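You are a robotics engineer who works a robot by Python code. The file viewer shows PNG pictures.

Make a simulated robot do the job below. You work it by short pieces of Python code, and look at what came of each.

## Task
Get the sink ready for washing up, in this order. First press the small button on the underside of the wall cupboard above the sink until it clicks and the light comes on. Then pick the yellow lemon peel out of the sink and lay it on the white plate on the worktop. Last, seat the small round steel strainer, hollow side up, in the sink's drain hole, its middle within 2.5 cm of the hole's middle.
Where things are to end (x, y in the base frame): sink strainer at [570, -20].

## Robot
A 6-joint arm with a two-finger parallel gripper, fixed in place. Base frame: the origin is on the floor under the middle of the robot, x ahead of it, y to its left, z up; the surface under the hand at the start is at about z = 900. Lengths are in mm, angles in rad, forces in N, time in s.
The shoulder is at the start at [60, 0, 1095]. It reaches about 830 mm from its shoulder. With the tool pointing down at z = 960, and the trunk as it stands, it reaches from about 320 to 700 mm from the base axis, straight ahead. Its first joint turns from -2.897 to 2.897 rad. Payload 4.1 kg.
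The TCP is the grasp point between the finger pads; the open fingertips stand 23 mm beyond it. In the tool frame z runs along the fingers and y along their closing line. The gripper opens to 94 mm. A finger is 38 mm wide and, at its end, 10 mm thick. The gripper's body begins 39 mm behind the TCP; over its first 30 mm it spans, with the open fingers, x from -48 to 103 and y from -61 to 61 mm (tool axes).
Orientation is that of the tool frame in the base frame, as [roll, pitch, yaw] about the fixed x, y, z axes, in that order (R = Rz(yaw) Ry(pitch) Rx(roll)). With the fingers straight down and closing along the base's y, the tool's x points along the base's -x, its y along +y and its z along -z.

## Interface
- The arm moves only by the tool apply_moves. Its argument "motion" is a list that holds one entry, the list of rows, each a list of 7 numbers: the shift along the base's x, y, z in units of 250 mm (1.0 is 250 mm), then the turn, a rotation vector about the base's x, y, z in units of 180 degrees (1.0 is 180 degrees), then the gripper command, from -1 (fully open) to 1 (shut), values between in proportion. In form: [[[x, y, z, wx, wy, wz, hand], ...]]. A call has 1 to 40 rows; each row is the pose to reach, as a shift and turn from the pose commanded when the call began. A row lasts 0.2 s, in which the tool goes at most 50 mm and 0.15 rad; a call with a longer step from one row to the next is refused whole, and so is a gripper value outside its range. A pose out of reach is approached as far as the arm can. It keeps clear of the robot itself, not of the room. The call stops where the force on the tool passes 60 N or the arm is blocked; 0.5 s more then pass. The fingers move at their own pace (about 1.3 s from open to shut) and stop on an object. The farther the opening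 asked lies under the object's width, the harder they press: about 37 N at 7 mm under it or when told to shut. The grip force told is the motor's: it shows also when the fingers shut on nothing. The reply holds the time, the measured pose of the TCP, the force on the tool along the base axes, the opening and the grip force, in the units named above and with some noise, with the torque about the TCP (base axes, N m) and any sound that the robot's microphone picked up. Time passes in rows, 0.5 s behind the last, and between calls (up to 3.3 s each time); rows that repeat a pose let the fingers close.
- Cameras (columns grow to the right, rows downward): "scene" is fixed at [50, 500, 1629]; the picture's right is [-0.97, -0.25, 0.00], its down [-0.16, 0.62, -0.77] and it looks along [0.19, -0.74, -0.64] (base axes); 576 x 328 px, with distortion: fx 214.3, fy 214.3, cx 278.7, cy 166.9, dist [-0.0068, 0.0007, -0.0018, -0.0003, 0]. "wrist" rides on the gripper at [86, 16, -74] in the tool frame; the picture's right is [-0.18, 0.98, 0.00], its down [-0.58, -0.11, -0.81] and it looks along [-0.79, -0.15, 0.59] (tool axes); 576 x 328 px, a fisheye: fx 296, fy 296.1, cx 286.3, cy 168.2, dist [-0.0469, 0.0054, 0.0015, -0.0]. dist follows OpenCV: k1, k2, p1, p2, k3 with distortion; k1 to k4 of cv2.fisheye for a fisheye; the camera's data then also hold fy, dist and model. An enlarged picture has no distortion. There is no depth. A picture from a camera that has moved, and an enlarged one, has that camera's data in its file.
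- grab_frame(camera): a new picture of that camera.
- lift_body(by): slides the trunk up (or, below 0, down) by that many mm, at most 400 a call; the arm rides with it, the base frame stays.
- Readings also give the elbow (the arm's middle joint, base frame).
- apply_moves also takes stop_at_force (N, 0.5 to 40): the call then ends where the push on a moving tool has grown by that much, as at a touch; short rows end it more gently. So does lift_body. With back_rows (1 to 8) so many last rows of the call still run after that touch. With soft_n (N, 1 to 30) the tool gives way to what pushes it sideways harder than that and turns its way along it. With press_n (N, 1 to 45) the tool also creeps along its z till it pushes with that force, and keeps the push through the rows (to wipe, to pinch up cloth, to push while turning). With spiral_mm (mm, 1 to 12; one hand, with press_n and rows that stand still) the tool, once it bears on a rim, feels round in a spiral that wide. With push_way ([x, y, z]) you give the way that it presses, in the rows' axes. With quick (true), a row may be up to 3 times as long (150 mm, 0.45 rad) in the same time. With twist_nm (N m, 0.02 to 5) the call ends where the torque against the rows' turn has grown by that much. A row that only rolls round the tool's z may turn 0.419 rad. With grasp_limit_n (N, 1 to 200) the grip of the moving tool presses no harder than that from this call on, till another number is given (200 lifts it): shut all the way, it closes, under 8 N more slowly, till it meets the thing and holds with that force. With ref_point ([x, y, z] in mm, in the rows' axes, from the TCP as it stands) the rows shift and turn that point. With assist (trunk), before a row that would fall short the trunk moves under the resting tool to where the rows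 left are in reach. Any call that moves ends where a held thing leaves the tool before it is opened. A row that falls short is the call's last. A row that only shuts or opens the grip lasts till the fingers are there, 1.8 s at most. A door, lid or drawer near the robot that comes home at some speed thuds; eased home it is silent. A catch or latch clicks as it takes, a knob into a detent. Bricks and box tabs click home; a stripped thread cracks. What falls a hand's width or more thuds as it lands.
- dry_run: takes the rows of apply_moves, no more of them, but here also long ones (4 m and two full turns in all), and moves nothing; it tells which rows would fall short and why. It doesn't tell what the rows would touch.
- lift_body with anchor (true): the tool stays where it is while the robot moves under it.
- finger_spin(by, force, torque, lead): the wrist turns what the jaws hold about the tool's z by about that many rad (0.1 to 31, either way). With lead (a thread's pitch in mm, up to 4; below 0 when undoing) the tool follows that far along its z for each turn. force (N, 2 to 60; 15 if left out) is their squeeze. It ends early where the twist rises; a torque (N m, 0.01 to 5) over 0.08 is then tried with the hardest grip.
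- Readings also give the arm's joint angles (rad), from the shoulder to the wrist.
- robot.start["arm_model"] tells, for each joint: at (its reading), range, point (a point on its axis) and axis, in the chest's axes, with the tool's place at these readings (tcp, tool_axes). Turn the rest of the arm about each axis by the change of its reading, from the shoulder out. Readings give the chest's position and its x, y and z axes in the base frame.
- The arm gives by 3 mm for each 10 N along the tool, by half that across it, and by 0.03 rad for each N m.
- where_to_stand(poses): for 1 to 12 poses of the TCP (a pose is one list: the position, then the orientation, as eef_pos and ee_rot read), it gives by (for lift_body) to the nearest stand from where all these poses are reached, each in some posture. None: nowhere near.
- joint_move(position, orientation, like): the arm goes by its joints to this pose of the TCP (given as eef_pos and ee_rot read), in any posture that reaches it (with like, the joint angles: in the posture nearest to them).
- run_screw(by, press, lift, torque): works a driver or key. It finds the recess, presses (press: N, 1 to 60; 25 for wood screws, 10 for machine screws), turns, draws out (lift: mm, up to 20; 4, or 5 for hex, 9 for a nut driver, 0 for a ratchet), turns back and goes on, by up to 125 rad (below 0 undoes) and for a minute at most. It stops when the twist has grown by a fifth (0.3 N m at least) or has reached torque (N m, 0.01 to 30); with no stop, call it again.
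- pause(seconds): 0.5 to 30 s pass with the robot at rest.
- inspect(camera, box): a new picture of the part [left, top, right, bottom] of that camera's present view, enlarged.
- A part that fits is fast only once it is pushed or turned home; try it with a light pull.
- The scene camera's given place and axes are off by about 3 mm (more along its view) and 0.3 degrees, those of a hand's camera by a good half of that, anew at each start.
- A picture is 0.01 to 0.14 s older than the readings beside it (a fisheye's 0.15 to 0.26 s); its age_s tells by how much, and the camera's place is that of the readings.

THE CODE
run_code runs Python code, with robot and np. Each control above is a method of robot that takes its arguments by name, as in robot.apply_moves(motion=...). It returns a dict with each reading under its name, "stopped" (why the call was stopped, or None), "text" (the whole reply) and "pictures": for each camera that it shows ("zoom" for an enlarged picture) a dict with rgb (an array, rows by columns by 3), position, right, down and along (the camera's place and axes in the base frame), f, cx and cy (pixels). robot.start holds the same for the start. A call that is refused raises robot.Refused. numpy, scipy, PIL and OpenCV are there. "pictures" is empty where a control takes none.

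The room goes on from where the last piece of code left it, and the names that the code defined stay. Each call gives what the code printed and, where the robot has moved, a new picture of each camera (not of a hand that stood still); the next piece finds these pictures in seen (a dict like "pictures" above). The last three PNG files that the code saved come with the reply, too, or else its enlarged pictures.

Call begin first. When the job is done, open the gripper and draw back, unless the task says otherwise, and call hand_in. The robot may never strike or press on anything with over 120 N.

Request:
begin()

```text
The code runs in /workdir/runs/start0.
time: 0.0
eef_pos: [380.8, -130.1, 1221.7]
ee_rot: [3.14, -0.001, -3.14]
contact_force: [0.8, 0.2, -0.4]
torque: [0.02, 0.03, 0.03]
finger_gap: 94.1
finger_force: 0.1
joint angles: [0.382, -0.089, 0.0, 1.796, 0.0, 1.433, -0.382]
elbow: [70.8, -4.1, 1410.2]
trunk travel left (down, up): [-525.0, 65.0]
chest position: [1.1, -0.2, 1095.3]
chest axes: [[1.0, 0.0, 0.0], [0.0, 1.0, 0.0], [0.0, 0.0, 1.0]]
at 0 s; pictures: scene, wrist
```

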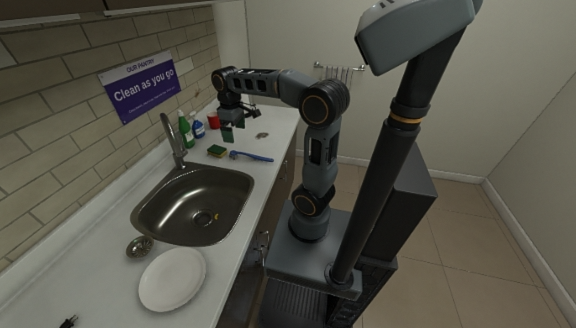

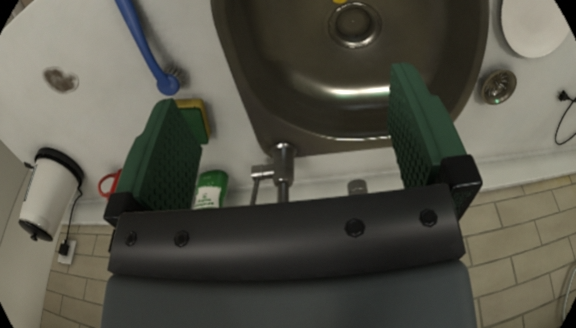

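```python
import numpy as np, json
from PIL import Image
s=robot.start
for k,v in s.items():
    if k!='pictures': print(k, v)
for c,p in s['pictures'].items():
    print(c,{k:v for k,v in p.items() if k!='rgb'})
r=robot.inspect(camera='scene',box=[100,140,280,320])
r=robot.inspect(camera='scene',box=[0,0,260,150])
r=robot.inspect(camera='scene',box=[170,185,250,245])
print({k:v for k,v in r['pictures']['zoom'].items() if k!='rgb'}, r['pictures']['zoom']['rgb'].shape)
```

```text
stopped None
text time: 0.0
eef_pos: [380.8, -130.1, 1221.7]
ee_rot: [3.14, -0.001, -3.14]
contact_force: [0.8, 0.2, -0.4]
torque: [0.02, 0.03, 0.03]
finger_gap: 94.1
finger_force: 0.1
joint angles: [0.382, -0.089, 0.0, 1.796, 0.0, 1.433, -0.382]
elbow: [70.8, -4.1, 1410.2]
trunk travel left (down, up): [-525.0, 65.0]
chest position: [1.1, -0.2, 1095.3]
chest axes: [[1.0, 0.0, 0.0], [0.0, 1.0, 0.0], [0.0, 0.0, 1.0]]
time 0.0
eef_pos [380.8, -130.1, 1221.7]
ee_rot [3.14, -0.001, -3.14]
contact_force [0.8, 0.2, -0.4]
torque [0.02, 0.03, 0.03]
finger_gap 94.1
finger_force 0.1
joint angles [0.382, -0.089, 0.0, 1.796, 0.0, 1.433, -0.382]
elbow [70.8, -4.1, 1410.2]
trunk travel left (down, up) [-525.0, 65.0]
chest position [1.1, -0.2, 1095.3]
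chest axes [[1.0, 0.0, 0.0], [0.0, 1.0, 0.0], [0.0, 0.0, 1.0]]
arm_model {'at': [0.38153, -0.08831, 0.0, 1.79647, -0.00017, 1.43326, -0.38153], 'range': [[-2.86234, 2.86234], [-1.46608, 2.05949], [0.0, 0.0], [0.03491, 2.56563], [-2.86234, 2.86234], [-2.00713, 2.00713], [-3.00197, 3.00197]], 'point': [[60.0, 0.0, -160.8], [60.0, 0.0, 0.1], [52.4, 3.0, 93.4], [68.0, -3.2, 314.2], [171.7, -44.9, 335.3], [382.3, -129.3, 303.9], [382.3, -129.4, 233.9]], 'axis': [[0.0, 0.0, -1.0], [0.3724, 0.9281, 0.0], [0.0, 0.0, 0.0], [0.3724, 0.9281, 0.0], [0.9193, -0.3689, -0.1371], [0.3724, 0.9281, -0.0001], [0.0, -0.0001, -1.0]], 'slides': [False, False, False, False, False, False, False], 'tcp': [382.3, -129.4, 126.9], 'tool_axes': [[-1.0, 0.0, 0.0], [0.0, 1.0, -0.0001], [0.0, -0.0001, -1.0]]}
scene {'position': array([  50.,  500., 1629.]), 'right': array([-0.9682, -0.2501,  0.    ]), 'down': array([-0.1603,  0.6204, -0.7677]), 'along': array([ 0.192 , -0.7433, -0.6408]), 'f': 214.3, 'cx': 278.7, 'cy': 166.9, 'fy': 214.3, 'dist': array([-0.0068,  0.0007, -0.0018, -0.0003,  0.    ]), 'model': 'radial', 'age_s': 0.084}
wrist {'position': array([ 296.1, -115.1, 1295.8]), 'right': array([ 1.840e-01,  9.829e-01, -6.000e-04]), 'down': array([ 0.5817, -0.1084,  0.8061]), 'along': array([ 0.7923, -0.1487, -0.5917]), 'f': 296.0, 'cx': 286.3, 'cy': 168.2, 'fy': 296.1, 'dist': array([-0.0469,  0.0054,  0.0015, -0.    ]), 'model': 'fisheye', 'age_s': 0.175}
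{'position': array([  50.,  500., 1629.]), 'right': array([-0.9682, -0.2501,  0.    ]), 'down': array([-0.1603,  0.6204, -0.7677]), 'along': array([ 0.192 , -0.7433, -0.6408]), 'f': 1156.8, 'cx': 659.7, 'cy': -97.9, 'age_s': 0.084} (326, 576, 3)
at 0 s; pictures: 002_zoom.png, 003_zoom.png, 004_zoom.png
```

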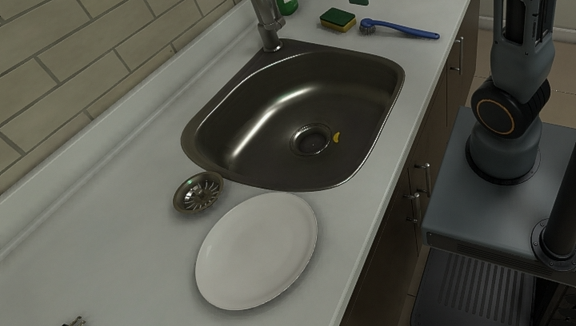

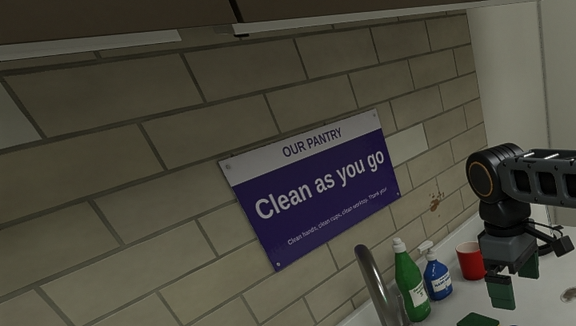

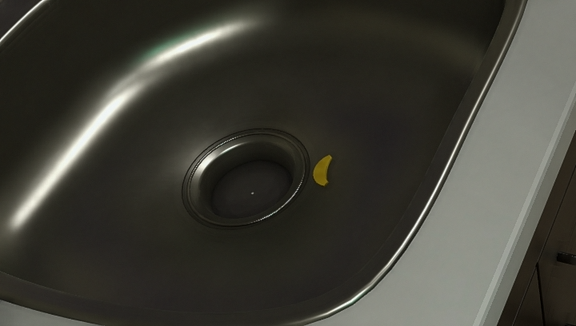

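```python
r=robot.inspect(camera='scene',box=[70,0,166,50])
r=robot.inspect(camera='scene',box=[140,0,236,50])
r=robot.inspect(camera='scene',box=[100,220,196,274])
```

```text
at 0 s; pictures: 005_zoom.png, 006_zoom.png, 007_zoom.png
```

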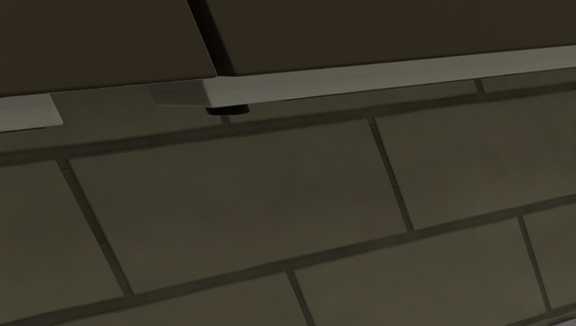

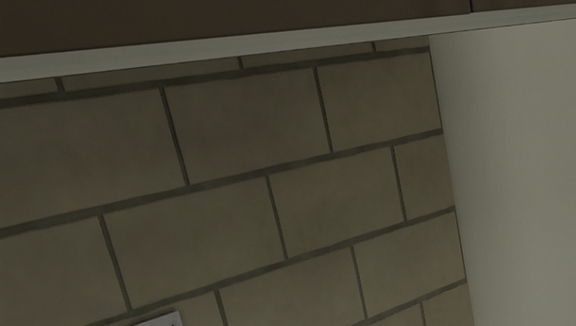

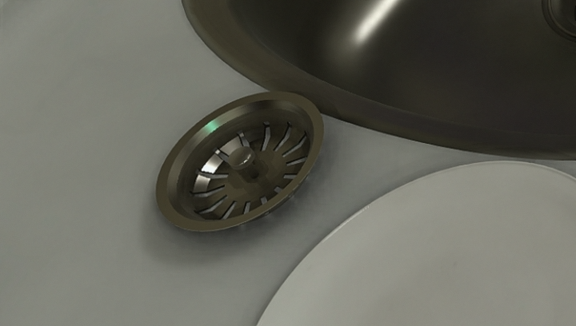

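```python
import cv2
from scipy.spatial.transform import Rotation as Rot
np.set_printoptions(precision=3,suppress=True,linewidth=150)
def KD(p):
    return np.array([[p['f'],0,p['cx']],[0,p.get('fy',p['f']),p['cy']],[0,0,1.]])
def CR(p): return np.array([p['right'],p['down'],p['along']],float)
def ray(p,u,v):
    K=KD(p); pt=np.array([[[u,v]]],float)
    if 'dist' in p and p.get('model')=='fisheye': n=cv2.fisheye.undistortPoints(pt,K,np.array(p['dist'],float)).ravel()
    elif 'dist' in p: n=cv2.undistortPoints(pt,K,np.array(p['dist'],float)).ravel()
    else: n=[(u-K[0,2])/K[0,0],(v-K[1,2])/K[1,1]]
    d=CR(p).T@np.array([n[0],n[1],1.]); return np.array(p['position'],float),d/np.linalg.norm(d)
def onz(p,u,v,z):
    o,d=ray(p,u,v); return o+d*(z-o[2])/d[2]
def proj(p,X):
    X=np.atleast_2d(np.array(X,float)); c=(X-np.array(p['position']))@CR(p).T; K=KD(p)
    if 'dist' in p and p.get('model')=='fisheye':
        r=np.hypot(c[:,0],c[:,1]); th=np.arctan2(r,c[:,2]); k=p['dist']
        td=th*(1+k[0]*th**2+k[1]*th**4+k[2]*th**6+k[3]*th**8)
        return np.c_[K[0,0]*td*c[:,0]/r+K[0,2],K[1,1]*td*c[:,1]/r+K[1,2]]
    D=np.array(p['dist'],float) if 'dist' in p else np.zeros(5)
    return cv2.projectPoints(c,np.zeros(3),np.zeros(3),K,D)[0].reshape(-1,2)
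def tri(rays):
    A=np.zeros((3,3));b=np.zeros(3)
    for o,d in rays:
        M=np.eye(3)-np.outer(d,d);A+=M;b+=M@o
    X=np.linalg.solve(A,b)
    return X,[np.linalg.norm(np.cross(X-o,d)) for o,d in rays]
S0=s['pictures']['scene'];W0=s['pictures']['wrist']
print('drain',tri([ray(S0,203,218.5),ray(W0,354,25)]))
print('strainer',tri([ray(S0,140,247),ray(W0,497,87)]))
print('peel',tri([ray(S0,216,216.5),ray(W0,340,1)]))
print('plate',onz(S0,172,279,915))
print('tap base',tri([ray(S0,181,167),ray(W0,284,150)]))
o,d=ray(S0,108,18.3);print(o,d)
for z in (1400,1450,1500,1550): print(onz(S0,108,18.3,z))
for uv in [(0,300),(60,235),(150,150),(210,110)]: print('wall',onz(S0,*uv,900))
for uv in [(215,328),(240,262),(270,200),(298,112)]: print('front',onz(S0,*uv,900))
for uv in [(131,218),(150,238),(190,247),(220,240),(254,180),(245,172),(176,164)]: print('sink',onz(S0,*uv,900))
```

```text
drain (array([569.017, -30.047, 761.202]), [np.float64(1.5504081326812933), np.float64(1.5504081326813899)])
strainer (array([628.274, 234.721, 915.224]), [np.float64(4.560399758474242), np.float64(4.5603997584742775)])
peel (array([510.067, -53.727, 766.742]), [np.float64(1.4367726635638967), np.float64(1.4367726635638507)])
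plate [454.371 300.896 915.   ]
tap base (array([ 761.798, -207.521,  904.226]), [np.float64(3.063664555261328), np.float64(3.06366455526117)])
[  50.  500. 1629.] [ 0.74  -0.669 -0.074]
[ 2333.646 -1565.108  1400.   ]
[ 1835.033 -1114.211  1450.   ]
[1336.421 -663.314 1500.   ]
[ 837.808 -212.417 1550.   ]
wall [933.372 486.258 900.   ]
wall [981.987 265.035 900.   ]
wall [1037.978 -305.335  900.   ]
wall [ 958.495 -880.077  900.   ]
front [264.651 381.837 900.   ]
front [269.47  187.284 900.   ]
front [ 248.249 -111.635  900.   ]
front [  289.297 -1017.085   900.   ]
sink [777.154 127.976 900.   ]
sink [636.73  186.864 900.   ]
sink [468.782 181.045 900.   ]
sink [375.072 127.004 900.   ]
sink [ 361.428 -217.074  900.   ]
sink [ 426.552 -262.25   900.   ]
sink [ 811.214 -229.865  900.   ]
at 0 s; pictures: none, as the robot has not moved
```

```python
st={'pos':np.array(s['eef_pos']),'R':Rot.from_euler('xyz',s['ee_rot']),'g':-1.0,'last':s}
def upd(r):
    st['pos']=np.array(r['eef_pos'],float);st['R']=Rot.from_euler('xyz',r['ee_rot']);st['last']=r
def show(r):
    print('t',r['time'],'pos',r['eef_pos'],'rot',r['ee_rot'],'F',r['contact_force'],'T',r['torque'],'gap',r['finger_gap'],'ff',r['finger_force'],'stopped',r['stopped'])
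    known=('time','eef_pos','ee_rot','contact_force','torque','finger_gap','finger_force','chest','trunk')
    for l in r['text'].split('\n'):
        if not l.startswith(known): print('   ',l)
def plan(pos=None,R=None,g=None,step=30,rstep=0.1,hold=0,n=None):
    pos=st['pos'] if pos is None else np.array(pos,float); R=st['R'] if R is None else R
    g=st['g'] if g is None else g
    dp=pos-st['pos']; rv=(R*st['R'].inv()).as_rotvec()
    if n is None: n=max(1,int(np.ceil(np.linalg.norm(dp)/step)),int(np.ceil(np.linalg.norm(rv)/rstep)))
    rows=[[*(dp*i/n/250),*(rv*i/n/np.pi),g] for i in range(1,n+1)]
    rows+= [rows[-1]]*hold
    return [[float(x) for x in r] for r in rows]
def move(pos=None,R=None,g=None,step=30,rstep=0.1,hold=0,n=None,quiet=False,**kw):
    rows=plan(pos,R,g,step,rstep,hold,n)
    r=robot.apply_moves(motion=[rows],**kw); upd(r)
    if g is not None: st['g']=g
    if not quiet: show(r)
    return r
def dry(pos=None,R=None,**k):
    r=robot.dry_run(motion=[plan(pos,R,**k)]); print(r['text']); return r
DOWN=Rot.from_matrix(np.array([[-1,0,0],[0,1,0],[0,0,-1.]]))
def ori(pitch=0,yaw=0,roll=0):
    # pitch: fingers swing from down toward +x (deg); yaw about base z; roll about tool z
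    return Rot.from_euler('z',yaw,degrees=True)*Rot.from_euler('y',-pitch,degrees=True)*DOWN*Rot.from_euler('z',roll,degrees=True)
def gap2g(w): return float(np.clip(1-2*w/94.,-1,1))
dry([520,-60,1350],ori(90))
```

```text
every row is in reach
at 0 s; pictures: scene, wrist
```

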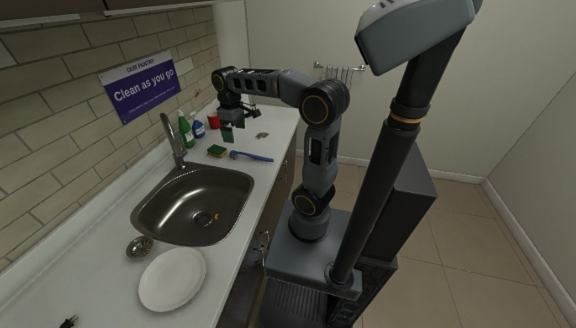

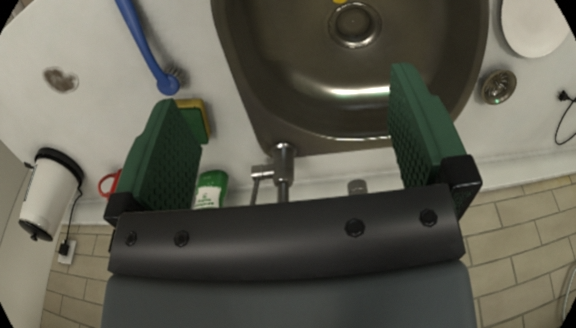

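```python
move([400,0,1260],ori(0))
W1=robot.grab_frame(camera='wrist')['pictures']['wrist']
move([480,0,1330],ori(70))
```

```text
t 1.5 pos [400.6, 2.4, 1264.1] rot [-3.142, -0.001, -3.14] F [0.1, -0.4, 0.2] T [-0.02, 0.0, 0.0] gap 94.1 ff 0.2 stopped None
    joint angles: [-0.009, -0.105, 0.0, 1.689, -0.002, 1.557, 0.009]
    elbow: [64.7, 3.4, 1408.4]
    joints allow a turn about the tool's z of: [2.967, -2.967]
t 4.5 pos [479.1, -2.4, 1327.8] rot [3.14, 1.223, 3.14] F [-0.5, 0.0, -0.3] T [0.02, 0.02, 0.03] gap 94.1 ff 0.0 stopped None
    joint angles: [0.01, -0.393, 0.0, 2.1, 0.042, 0.213, -0.044]
    elbow: [-27.7, 1.6, 1394.9]
    joints allow a turn about the tool's z of: [2.967, -2.967]
at 4 s; pictures: scene, wrist
```

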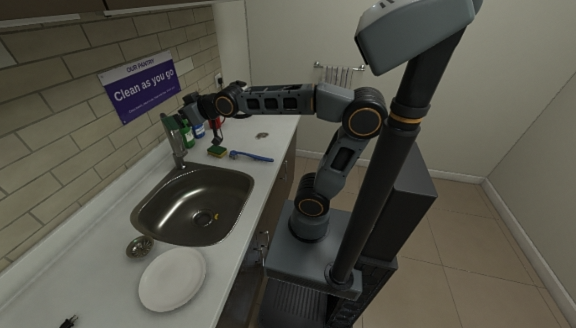

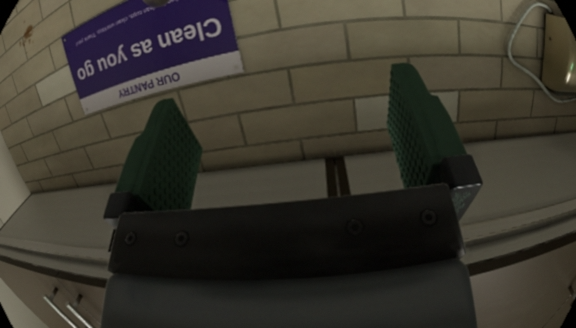

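```python
def move(pos=None,R=None,g=None,step=30,rstep=0.1,hold=1,n=None,quiet=False,**kw):
    rows=plan(pos,R,g,step,rstep,hold,n)
    tp=st['pos'] if pos is None else np.array(pos,float); tR=st['R'] if R is None else R
    r=robot.apply_moves(motion=[rows],**kw); upd(r)
    if g is not None: st['g']=g
    if r['stopped'] is None and np.linalg.norm(st['pos']-tp)<6 and not any(k in kw for k in('press_n','soft_n')):
        st['pos']=tp; st['R']=tR
    if not quiet: show(r)
    return r
r=robot.pause(seconds=0.5);upd(r);show(r)
st['R']=ori(70)
dry([500,0,1360],ori(115))
move([500,0,1360],ori(115))
```

```text
t 5.0 pos [478.8, -2.4, 1327.8] rot [3.14, 1.223, 3.14] F [-0.4, 0.1, 0.1] T [-0.01, 0.0, 0.0] gap 94.1 ff 0.0 stopped None
    mean force: [0.02, -0.26, -0.38]
    joint angles: [0.01, -0.393, 0.0, 2.1, 0.042, 0.213, -0.044]
    elbow: [-27.7, 1.6, 1394.9]
every row is in reach
t 7.2 pos [500.7, 1.7, 1358.3] rot [0.008, 1.132, 0.008] F [-0.2, -0.7, -0.2] T [-0.04, 0.0, 0.0] gap 94.1 ff 0.0 stopped None
    joint angles: [-0.003, -0.222, 0.0, 2.278, 0.007, -0.923, -0.002]
    elbow: [26.9, -2.2, 1406.7]
    joints allow a turn about the tool's z of: [2.967, -2.967]
at 7 s; pictures: scene, wrist
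```

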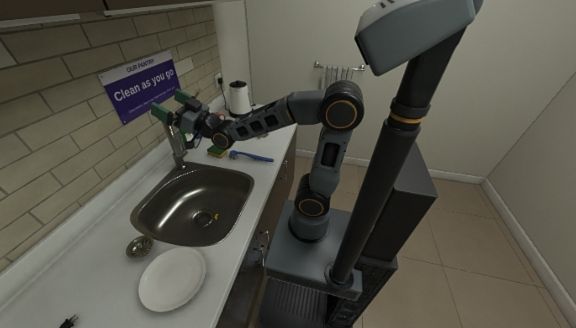

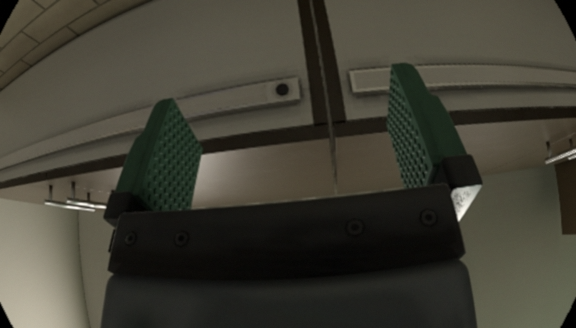

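```python
W2=seen['wrist']
Zs=robot.inspect(camera='scene',box=[70,0,166,50])['pictures']['zoom']
Zw=robot.inspect(camera='wrist',box=[234,62,330,116])['pictures']['zoom']
print({k:v for k,v in Zw.items() if k!='rgb'})
print(tri([ray(Zs,228,112),ray(W2,282,89)]))
```

```text
{'position': array([ 471.7,   17.7, 1248.5]), 'right': array([-0.078,  0.982,  0.171]), 'down': array([-0.977, -0.11 ,  0.184]), 'along': array([ 0.2  , -0.152,  0.968]), 'f': 1669.4, 'cx': 314.2, 'cy': 755.6, 'age_s': 0.183}
(array([ 637.68 ,  -31.859, 1573.78 ]), [np.float64(1.1810767722856497), np.float64(1.1810767722856734)])
at 7 s; pictures: 018_zoom.png, 019_zoom.png
```

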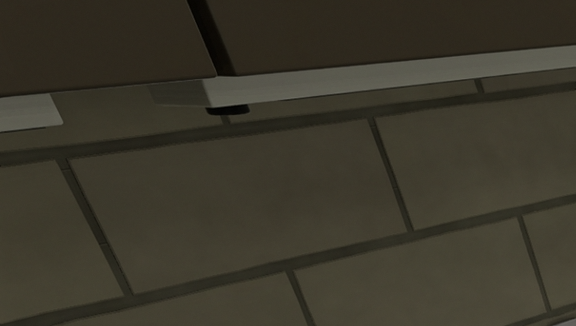

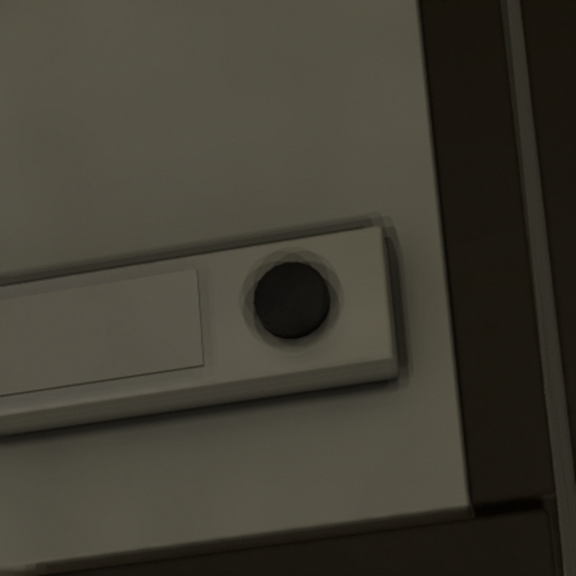

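```python
print(robot.where_to_stand(poses=[[638,-32,1555,*ori(180).as_euler('xyz')],[638,-32,1480,*ori(180).as_euler('xyz')]])['text'])
move(g=1.0,hold=0)
r=robot.lift_body(by=50);upd(r);show(r);st['R']=ori(115)
dry([638,-32,1480],ori(175))
dry([638,-32,1560],ori(175))
```

```text
by: None
t 8.9 pos [500.6, 2.0, 1358.8] rot [0.008, 1.132, 0.006] F [-0.5, 0.4, 0.3] T [0.0, 0.03, -0.02] gap 0.0 ff 26.9 stopped None
    mean force: [-0.1, -0.2, -0.08]
    joint angles: [-0.003, -0.223, 0.0, 2.276, 0.007, -0.922, -0.002]
    elbow: [26.1, -4.8, 1404.9]
    joints allow a turn about the tool's z of: [2.967, -2.967]
t 10.1 pos [501.6, -1.1, 1407.5] rot [0.008, 1.132, 0.006] F [0.0, -0.7, 0.4] T [-0.01, 0.03, -0.01] gap 0.0 ff 26.2 stopped None
    joint angles: [-0.002, -0.222, 0.0, 2.274, 0.005, -0.92, 0.0]
    elbow: [28.7, -2.0, 1459.5]
every row is in reach
every row is in reach
at 10 s; pictures: scene, wrist
```

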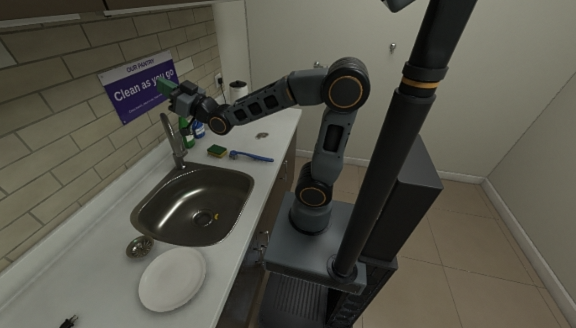

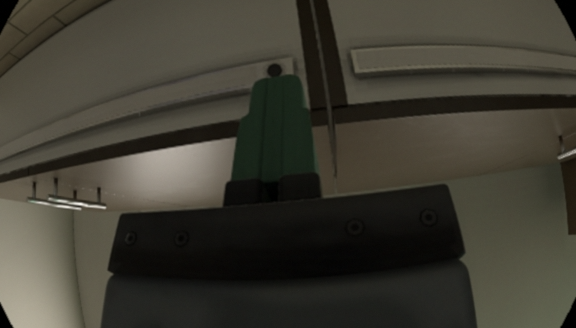

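```python
W3=seen['wrist']
Zw3=robot.inspect(camera='wrist',box=[234,50,330,146])['pictures']['zoom']
move([628,-32,1480],ori(165))
Zs2=robot.inspect(camera='scene',box=[60,0,180,100])['pictures']['zoom']
```

```text
t 12.6 pos [628.6, -30.1, 1480.8] rot [0.005, 0.258, 0.005] F [0.1, -0.1, 0.5] T [0.0, -0.01, 0.0] gap 0.0 ff 25.9 stopped None
    joint angles: [0.058, 0.553, 0.0, 1.363, -0.014, -1.658, 0.059]
    elbow: [255.3, -12.2, 1392.1]
    joints allow a turn about the tool's z of: [2.793, -2.967]
at 13 s; pictures: scene, wrist, 026_zoom.png, 028_zoom.png
```

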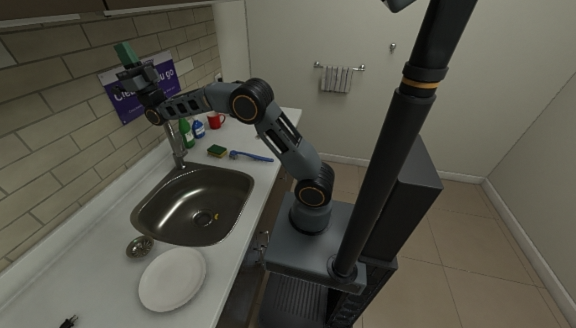

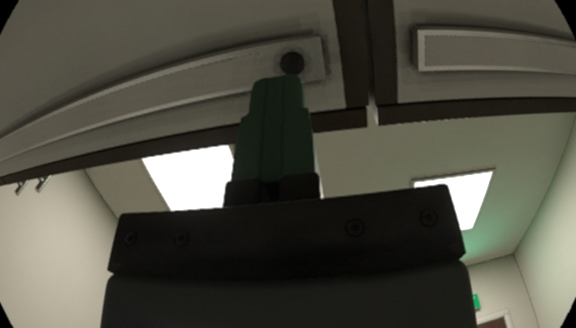

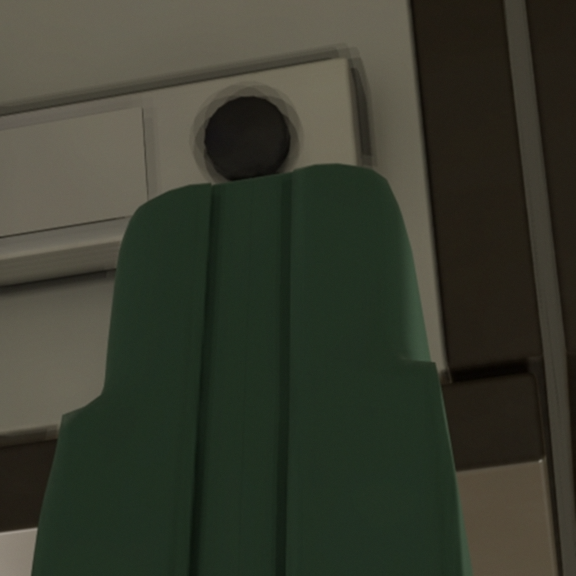

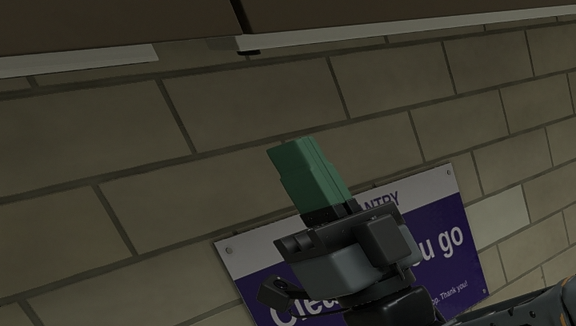

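```python
W4=seen['wrist']
Zw4=robot.inspect(camera='wrist',box=[244,30,340,126])['pictures']['zoom']
Zs3=robot.inspect(camera='scene',box=[90,10,170,70])['pictures']['zoom']
g=Zw4['rgb'].astype(int).sum(2)
print(tri([ray(Zw,292,300),ray(Zw3,247,139),ray(W4,292.5,63)]))
print(tri([ray(Zw,292,300),ray(Zw3,247,139),ray(W4,292.5,63),ray(Zs,228,113)]))
P=np.array(st['last']['eef_pos']);Rm=Rot.from_euler('xyz',st['last']['ee_rot'])
im=Zs3['rgb'].copy()
for x in(-19,0,19):
  for y in (-10,10):
    for z in (0,23):
        u=proj(Zs3,P+Rm.apply([x,y,z]))[0]; cv2.circle(im,(int(u[0]),int(u[1])),2,(255,0,0),-1)
Image.fromarray(im).save('a.png')
im=Zw4['rgb'].copy()
for x in(-19,0,19):
  for y in (-10,10):
    for z in (0,23):
        u=proj(Zw4,P+Rm.apply([x,y,z]))[0]; cv2.circle(im,(int(u[0]),int(u[1])),2,(255,0,0),-1)
Image.fromarray(im).save('b.png')
```

```text
(array([ 633.639,  -29.892, 1568.34 ]), [np.float64(1.1500513926285507), np.float64(1.4872622912417337), np.float64(0.7672905946113634)])
(array([ 634.548,  -30.372, 1572.219]), [np.float64(2.0857201816707547), np.float64(1.131594440172637), np.float64(2.2835698655221637), np.float64(1.706211671720335)])
at 13 s; pictures: a.png, b.png
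```

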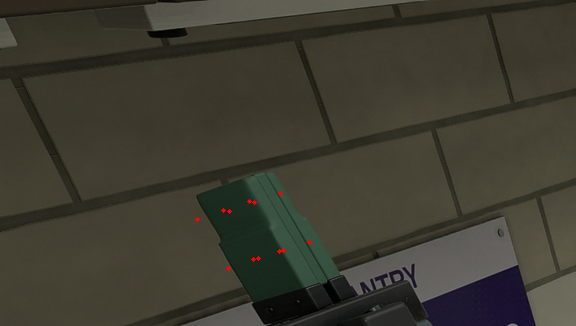

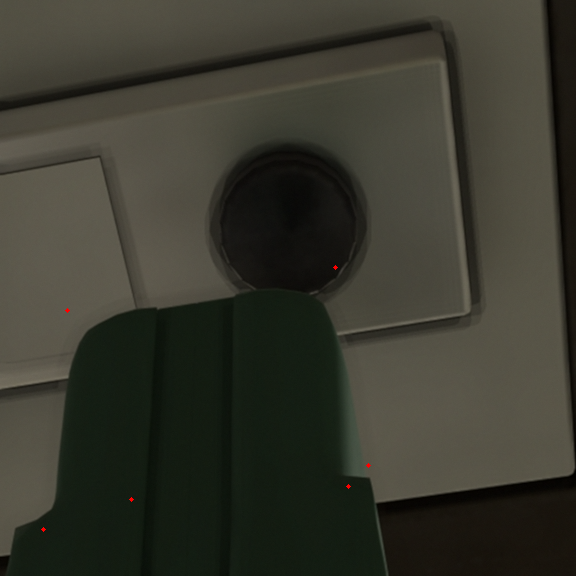

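```python
B=np.array([634.5,-31.5,1569])
Rb=ori(176)
def tcp_for(pt,R,off): return np.array(pt)-R.apply(off)
p=tcp_for(B-[0,0,22],Rb,[-8,0,23]);print(p)
dry(p,Rb); dry(p+[0,0,28],Rb)
move(p,Rb,step=15,hold=2)
Zw5=robot.inspect(camera='wrist',box=[214,0,350,136])['pictures']['zoom']
Zs5=robot.inspect(camera='scene',box=[70,0,166,54])['pictures']['zoom']
```

```text
[ 640.876  -31.5   1523.498]
every row is in reach
every row is in reach
t 14.1 pos [643.0, -28.9, 1523.8] rot [0.002, 0.067, 0.003] F [0.3, -0.7, -0.1] T [-0.01, -0.02, 0.01] gap 0.0 ff 26.6 stopped None
    mean force: [0.25, -0.08, 0.41]
    joint angles: [0.051, 0.717, 0.0, 0.986, -0.002, -1.635, 0.056]
    elbow: [294.0, -12.6, 1356.0]
    joints allow a turn about the tool's z of: [2.967, -2.967]
at 14 s; pictures: scene, wrist, 035_zoom.png, 036_zoom.png
```

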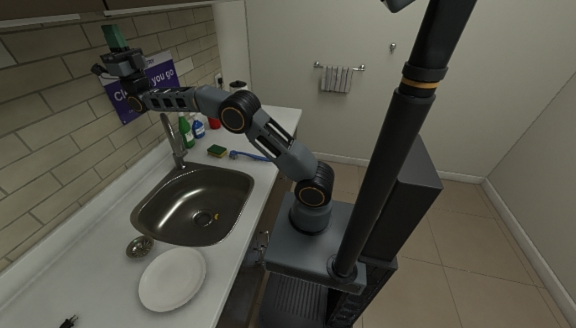

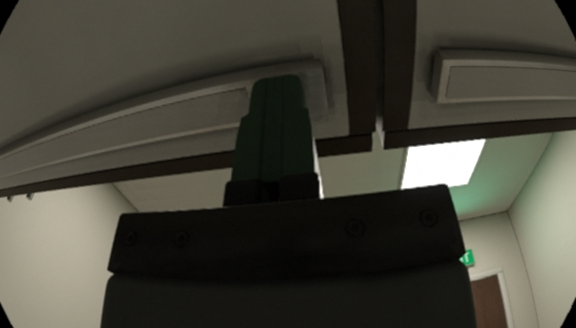

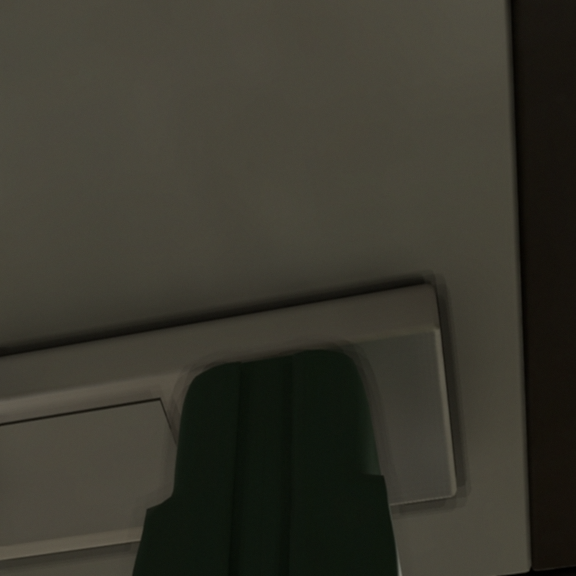

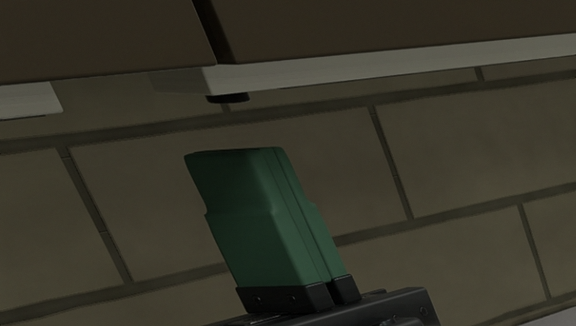

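```python
move(st['pos']+[-2,-2,10],step=10)
r=move(st['pos']+[0,0,24],step=2,hold=0,stop_at_force=8)
Zs6=robot.inspect(camera='scene',box=[70,0,166,54])['pictures']['zoom']
```

```text
t 14.8 pos [639.2, -30.5, 1533.9] rot [0.002, 0.067, 0.003] F [0.2, -0.7, 0.5] T [-0.02, -0.01, -0.01] gap 0.0 ff 26.7 stopped None
    joint angles: [0.054, 0.705, 0.0, 0.976, -0.002, -1.614, 0.059]
    elbow: [287.8, -10.7, 1357.8]
    joints allow a turn about the tool's z of: [2.793, -2.967]
t 16.7 pos [638.6, -32.7, 1541.7] rot [0.004, 0.067, 0.003] F [-0.2, -1.6, -2.4] T [0.03, -0.01, 0.04] gap 0.0 ff 26.5 stopped stopped in row 7: the force on the tool changed by as much as was asked; the commanded pose now lies on the row's line, as far along as the tool got
    joint angles: [0.054, 0.703, 0.0, 0.956, 0.0, -1.593, 0.059]
    elbow: [291.8, -12.1, 1358.0]
    joints allow a turn about the tool's z of: [2.793, -2.967]
    heard: click
    stopped in row 7: the force on the tool changed by as much as was asked; the commanded pose now lies on the row's line, as far along as the tool got
at 17 s; pictures: scene, wrist, 040_zoom.png
```

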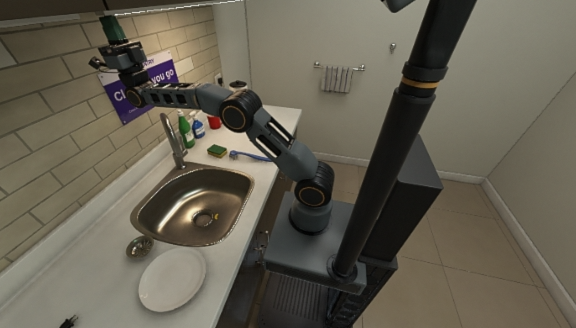

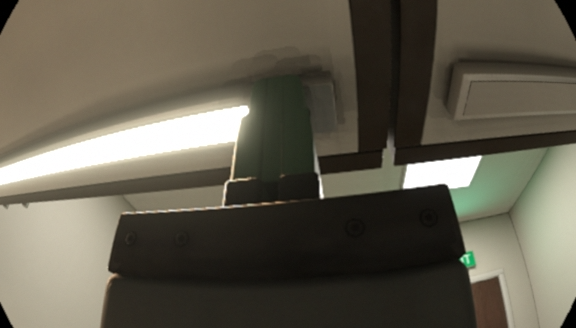

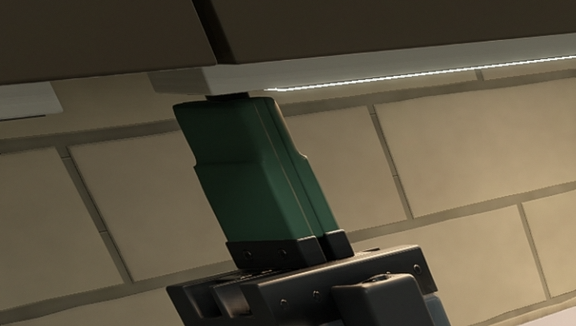

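```python
move(st['pos']+[-3,0,-50],ori(174),step=15,hold=0)
move([520,0,1410],ori(125))
move([480,0,1350],ori(70))
move([420,0,1260],ori(0),g=-1.0)
```

```text
t 18.1 pos [634.4, -32.1, 1492.3] rot [-0.006, 0.105, -0.001] F [0.2, 0.1, 0.2] T [0.03, 0.01, -0.03] gap 0.0 ff 26.9 stopped None
    joint angles: [0.059, 0.672, 0.0, 1.152, -0.012, -1.719, 0.056]
    elbow: [278.9, -12.5, 1364.7]
    joints allow a turn about the tool's z of: [2.793, -2.967]
t 20.5 pos [521.2, 1.1, 1410.9] rot [0.004, 0.96, 0.002] F [0.3, 0.1, 0.0] T [0.02, 0.03, 0.01] gap 0.0 ff 26.2 stopped None
    joint angles: [-0.002, -0.079, 0.0, 2.211, 0.003, -1.173, 0.0]
    elbow: [75.6, 0.5, 1458.4]
    joints allow a turn about the tool's z of: [2.967, -2.967]
t 23.0 pos [480.7, -0.0, 1351.8] rot [3.135, 1.22, 3.135] F [0.4, -0.2, 0.1] T [-0.04, 0.0, -0.01] gap 0.0 ff 26.2 stopped None
    joint angles: [-0.002, -0.38, 0.0, 2.164, -0.009, 0.138, 0.01]
    elbow: [-21.0, 0.8, 1450.7]
    joints allow a turn about the tool's z of: [3.142, -2.967]
t 26.1 pos [421.5, 1.2, 1261.2] rot [3.14, -0.004, 3.141] F [-0.4, 0.0, -0.7] T [0.0, -0.01, -0.02] gap 94.0 ff 0.0 stopped None
    joint angles: [-0.002, -0.038, 0.0, 1.775, 0.002, 1.41, 0.002]
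    elbow: [84.3, -1.1, 1460.9]
    joints allow a turn about the tool's z of: [2.967, -2.967]
at 26 s; pictures: scene, wrist
```

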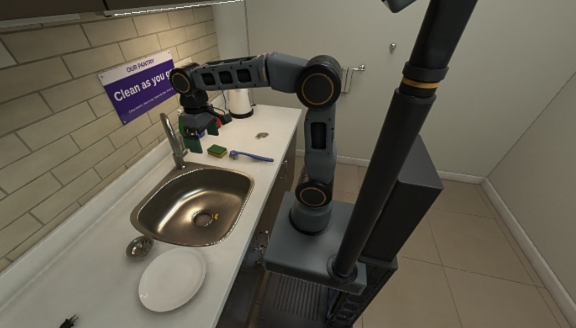

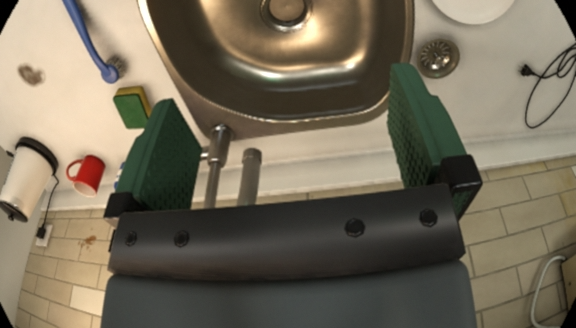

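```python
W6=seen['wrist']
print('spout',tri([ray(W0,357,184),ray(W6,252,153)]))
print('base',tri([ray(W0,284,150),ray(W6,222,131)]))
print('drain',tri([ray(W0,354,25),ray(W6,286,8)]))
print('strainer',tri([ray(W0,497,87),ray(W6,438,58)]))
Za=robot.inspect(camera='scene',box=[120,95,280,255])['pictures']['zoom']
Zb=robot.inspect(camera='scene',box=[170,190,250,245])['pictures']['zoom']
for z in (760,780,800):
  for tz in (0,):
    print(robot.where_to_stand(poses=[[510,-54,z,*ori(0).as_euler('xyz')],[570,-25,z,*ori(0).as_euler('xyz')],[630,235,930,*ori(0).as_euler('xyz')],[450,300,930,*ori(0).as_euler('xyz')],[510,-54,1050,*ori(0).as_euler('xyz')]])['text'])
```

```text
spout (array([ 621.645,  -82.604, 1089.568]), [np.float64(0.9336463250250119), np.float64(0.933646325025011)])
base (array([ 762.252, -206.706,  896.748]), [np.float64(2.619378072352569), np.float64(2.6193780723526836)])
drain (array([570.219, -28.139, 751.443]), [np.float64(1.9548664900882236), np.float64(1.954866490088239)])
strainer (array([630.316, 243.399, 903.029]), [np.float64(2.070775529471529), np.float64(2.0707755294718404)])
by: -100.0
by: -100.0
by: -100.0
at 26 s; pictures: scene, wrist, 047_zoom.png, 048_zoom.png
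```

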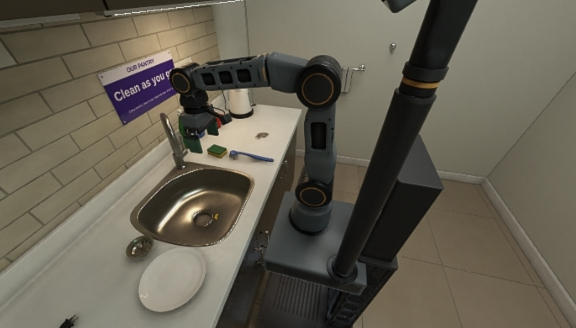

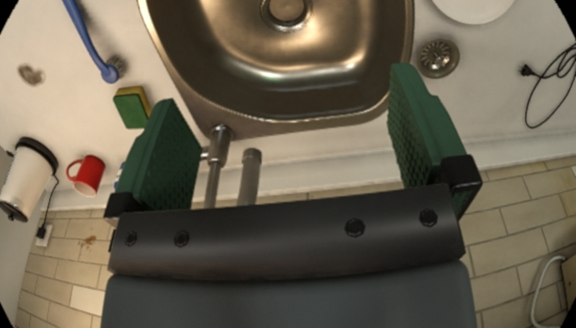

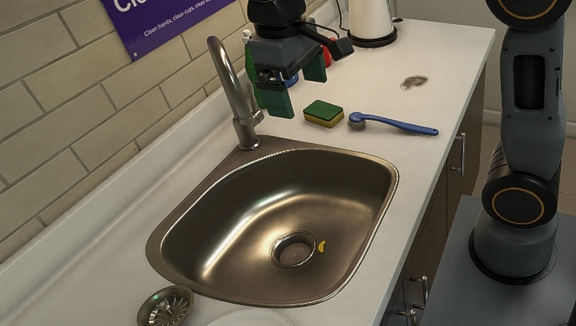

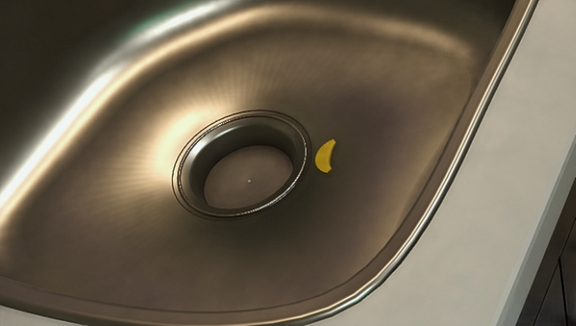

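```python
move([420,10,1200],ori(-10))
r=robot.lift_body(by=-130);upd(r);show(r);st['R']=ori(-10)
move([440,10,1010],ori(-20),hold=2)
W7=robot.grab_frame(camera='wrist')['pictures']['wrist']
print(proj(W7,[[510,-54,760],[570,-25,760]]))
```

```text
t 27.3 pos [419.1, 11.9, 1203.2] rot [3.137, -0.176, -3.14] F [-0.5, 0.6, -0.8] T [0.04, -0.02, 0.01] gap 94.0 ff 0.0 stopped None
    joint angles: [-0.03, 0.075, 0.0, 1.826, 0.009, 1.417, 0.028]
    elbow: [120.7, 1.8, 1453.7]
    joints allow a turn about the tool's z of: [2.967, -2.967]
t 29.4 pos [418.1, 12.9, 1074.9] rot [3.137, -0.174, -3.14] F [0.2, -0.6, 0.2] T [0.02, 0.01, 0.0] gap 94.0 ff 0.0 stopped None
    joint angles: [-0.031, 0.075, 0.0, 1.827, 0.01, 1.414, 0.03]
    elbow: [120.4, 2.7, 1324.0]
t 30.6 pos [439.8, 11.5, 1006.9] rot [3.138, -0.349, 3.141] F [-0.2, 0.4, 0.0] T [0.0, 0.03, -0.01] gap 94.0 ff 0.0 stopped None
    mean force: [0.01, 0.33, -0.49]
    joint angles: [-0.026, 0.297, 0.0, 1.773, 0.012, 1.419, 0.023]
    elbow: [183.1, 4.2, 1302.4]
    joints allow a turn about the tool's z of: [2.967, -2.967]
[[255.873 103.898]
 [286.548 141.786]]
at 31 s; pictures: scene, wrist
```

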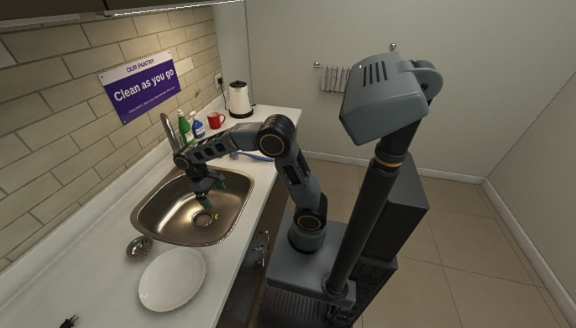

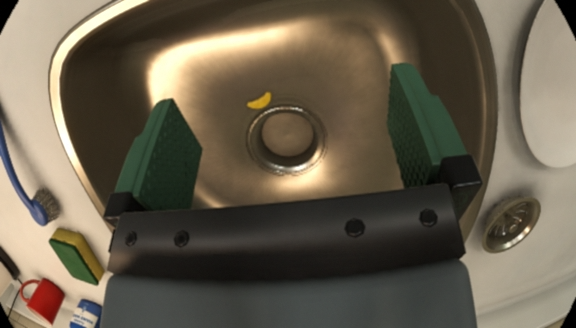

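```python
Z7=robot.inspect(camera='wrist',box=[232,80,338,186])['pictures']['zoom']
Z7s=robot.inspect(camera='wrist',box=[466,180,556,270])['pictures']['zoom']
move([470,80,1000],ori(-20),hold=2)
W8=robot.grab_frame(camera='wrist')['pictures']['wrist']
u=proj(W8,[550,-35,760])[0];print(u)
Z8=robot.inspect(camera='wrist',box=[int(u[0]-53),int(u[1]-53),int(u[0]+53),int(u[1]+53)])['pictures']['zoom']
```

```text
t 31.8 pos [471.6, 81.6, 997.3] rot [3.139, -0.347, 3.141] F [0.1, -0.2, 0.9] T [0.01, 0.0, 0.0] gap 94.0 ff 0.0 stopped None
    mean force: [0.44, 0.94, -0.04]
    joint angles: [-0.171, 0.424, 0.0, 1.621, 0.061, 1.438, 0.154]
    elbow: [219.2, 26.2, 1283.9]
    joints allow a turn about the tool's z of: [2.793, -3.142]
[220.01  120.887]
at 32 s; pictures: scene, wrist, 058_zoom.png, 059_zoom.png, 062_zoom.png
```

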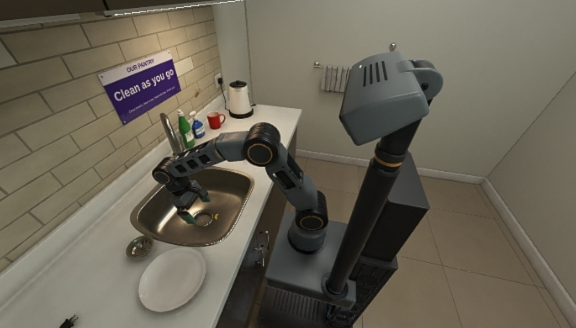

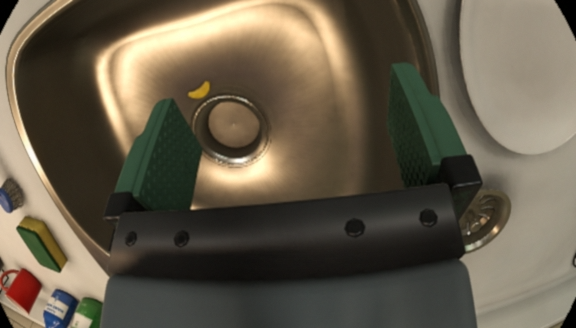

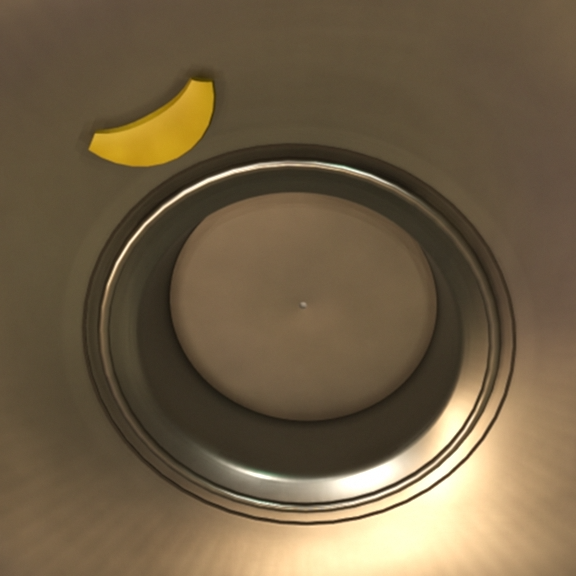

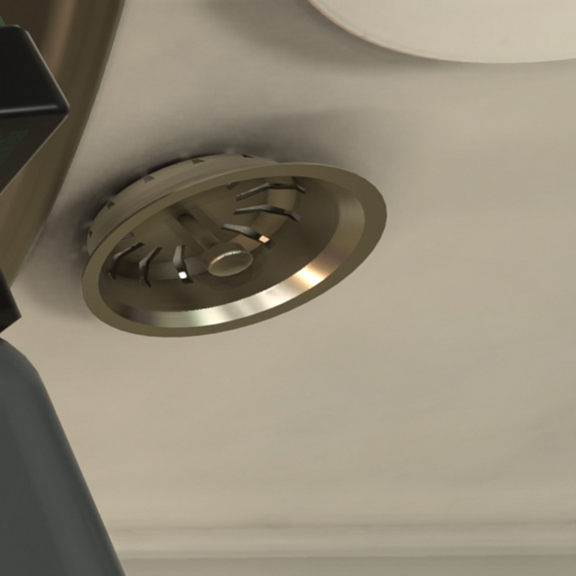

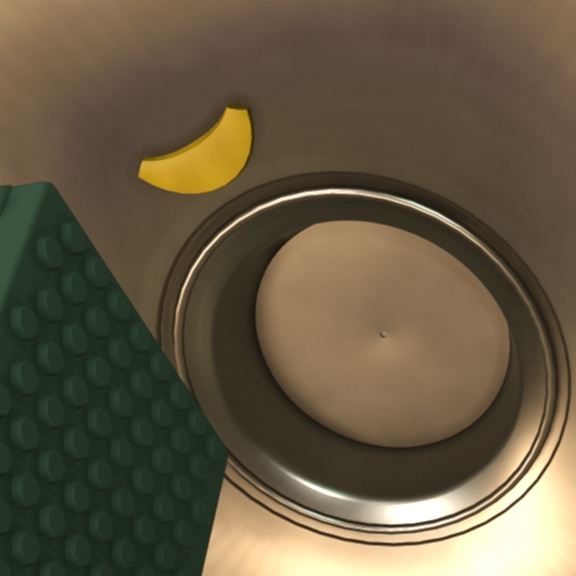

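```python
for nm,a,b in [('A1',(88,150),(138,176)),('A2',(95,134),(142,161)),('B1',(191,80),(227,107)),('B2',(213,82),(247,109)),('drain bottom',(303,305),(383,334))]:
    print(nm,tri([ray(Z7,*a),ray(Z8,*b)]))
def ymask(im):
    h=cv2.cvtColor(im,cv2.COLOR_RGB2HSV)
    m=((h[...,0]>17)&(h[...,0]<35)&(h[...,1]>150)&(h[...,2]>110)).astype(np.uint8)
    n,l,stt,c=cv2.connectedComponentsWithStats(m)
    k=1+np.argmax(stt[1:,4]); return (l==k).astype(np.uint8),c[k]
rs=[]
for Z in (Z7,Z8,Zb):
    m,c=ymask(Z['rgb']);print(c,m.sum());rs.append(ray(Z,*c))
print(tri(rs),tri(rs[:2]))
from scipy.optimize import least_squares
def circfit(obs,x0):
    def f(x):
        out=[]
        for Z,pts in obs:
            for u,v in pts:
                P=onz(Z,u,v,x[2]); out.append(np.hypot(P[0]-x[0],P[1]-x[1])-x[3])
        return out
    r=least_squares(f,x0); return r.x,np.abs(r.fun).max()
o7=[(82,325),(292,144),(516,340),(305,524),(130,458),(463,461),(140,198),(450,200)]
o8=[(156,335),(336,172),(570,380),(392,545),(235,485),(520,492),(220,205),(500,245)]
print('outer',circfit([(Z7,o7),(Z8,o8)],[570,-25,760,50]))
print('bottom',circfit([(Z7,[(170,298),(437,305),(305,421),(210,388),(400,385)]),(Z8,[(256,318),(510,350),(402,447),(305,412)])],[570,-25,740,50]))
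```

```text
A1 (array([504.419, -61.266, 774.125]), [np.float64(1.170569645204493), np.float64(1.170569645204343)])
A2 (array([500.852, -58.639, 774.576]), [np.float64(1.0655775907861234), np.float64(1.0655775907860963)])
B1 (array([492.117, -34.356, 773.521]), [np.float64(1.1178329606084672), np.float64(1.1178329606083452)])
B2 (array([493.01 , -29.398, 774.57 ]), [np.float64(1.077952226375094), np.float64(1.0779522263751895)])
drain bottom (array([564.872, -23.018, 747.109]), [np.float64(0.8474641695133404), np.float64(0.8474641695131424)])
[159.518 130.212] 5912
[203.657 158.007] 5530
[324.378 156.023] 394
(array([498.749, -39.776, 787.777]), [np.float64(1.5558076988638159), np.float64(2.378323077433379), np.float64(1.3894504805791341)]) (array([502.733, -44.077, 773.342]), [np.float64(0.9724430343285341), np.float64(0.9724430343286505)])
outer (array([564.505, -23.432, 771.263,  53.881]), np.float64(2.367127087994014))
bottom (array([566.963, -23.856, 744.561,  35.393]), np.float64(1.234346647135247))
at 32 s; pictures: none, as the robot has not moved
```

```python
Rp=ori(0,-69)
dry([492,-15,980],Rp)
move([480,30,990],ori(0,-30))
move([490,-10,970],Rp,g=gap2g(50))
move([491,-16,880],Rp,hold=2)
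W9=robot.grab_frame(camera='wrist')['pictures']['wrist']
u=proj(W9,[502,-44,772])[0];print(u)
def zoom_at(cam,p,X,h=48):
    u=proj(p,X)[0]; u=[min(max(u[0],h),576-h),min(max(u[1],h),328-h)]
    return robot.inspect(camera=cam,box=[int(u[0]-h),int(u[1]-h),int(u[0]+h),int(u[1]+h)])['pictures']['zoom']
Z9=zoom_at('wrist',W9,[502,-44,772])
```

```text
every row is in reach
t 33.8 pos [481.5, 30.9, 989.8] rot [3.139, -0.003, 2.617] F [0.3, 1.1, 0.2] T [-0.01, -0.01, -0.01] gap 94.0 ff 0.1 stopped None
    joint angles: [-0.07, 0.258, 0.0, 1.852, 0.003, 1.031, 0.593]
    elbow: [172.6, 7.2, 1306.7]
    joints allow a turn about the tool's z of: [2.269, -3.491]
t 35.5 pos [490.0, -10.9, 968.4] rot [3.14, 0.001, 1.934] F [-1.0, 0.1, 0.6] T [0.0, 0.04, 0.03] gap 49.9 ff 0.1 stopped None
    joint angles: [0.023, 0.307, 0.0, 1.85, -0.003, 0.984, 1.187]
    elbow: [191.3, -4.6, 1299.1]
    joints allow a turn about the tool's z of: [1.745, -4.189]
t 36.8 pos [490.8, -16.6, 879.0] rot [-3.142, 0.003, 1.936] F [-0.4, -1.0, 0.0] T [-0.02, -0.02, -0.01] gap 49.9 ff 0.0 stopped None
    mean force: [0.64, 0.27, -0.72]
    joint angles: [0.038, 0.471, 0.0, 1.918, -0.003, 0.75, 1.169]
    elbow: [235.7, -6.0, 1275.1]
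    joints allow a turn about the tool's z of: [1.745, -4.189]
[295.707  59.547]
at 37 s; pictures: scene, wrist, 069_zoom.png
```

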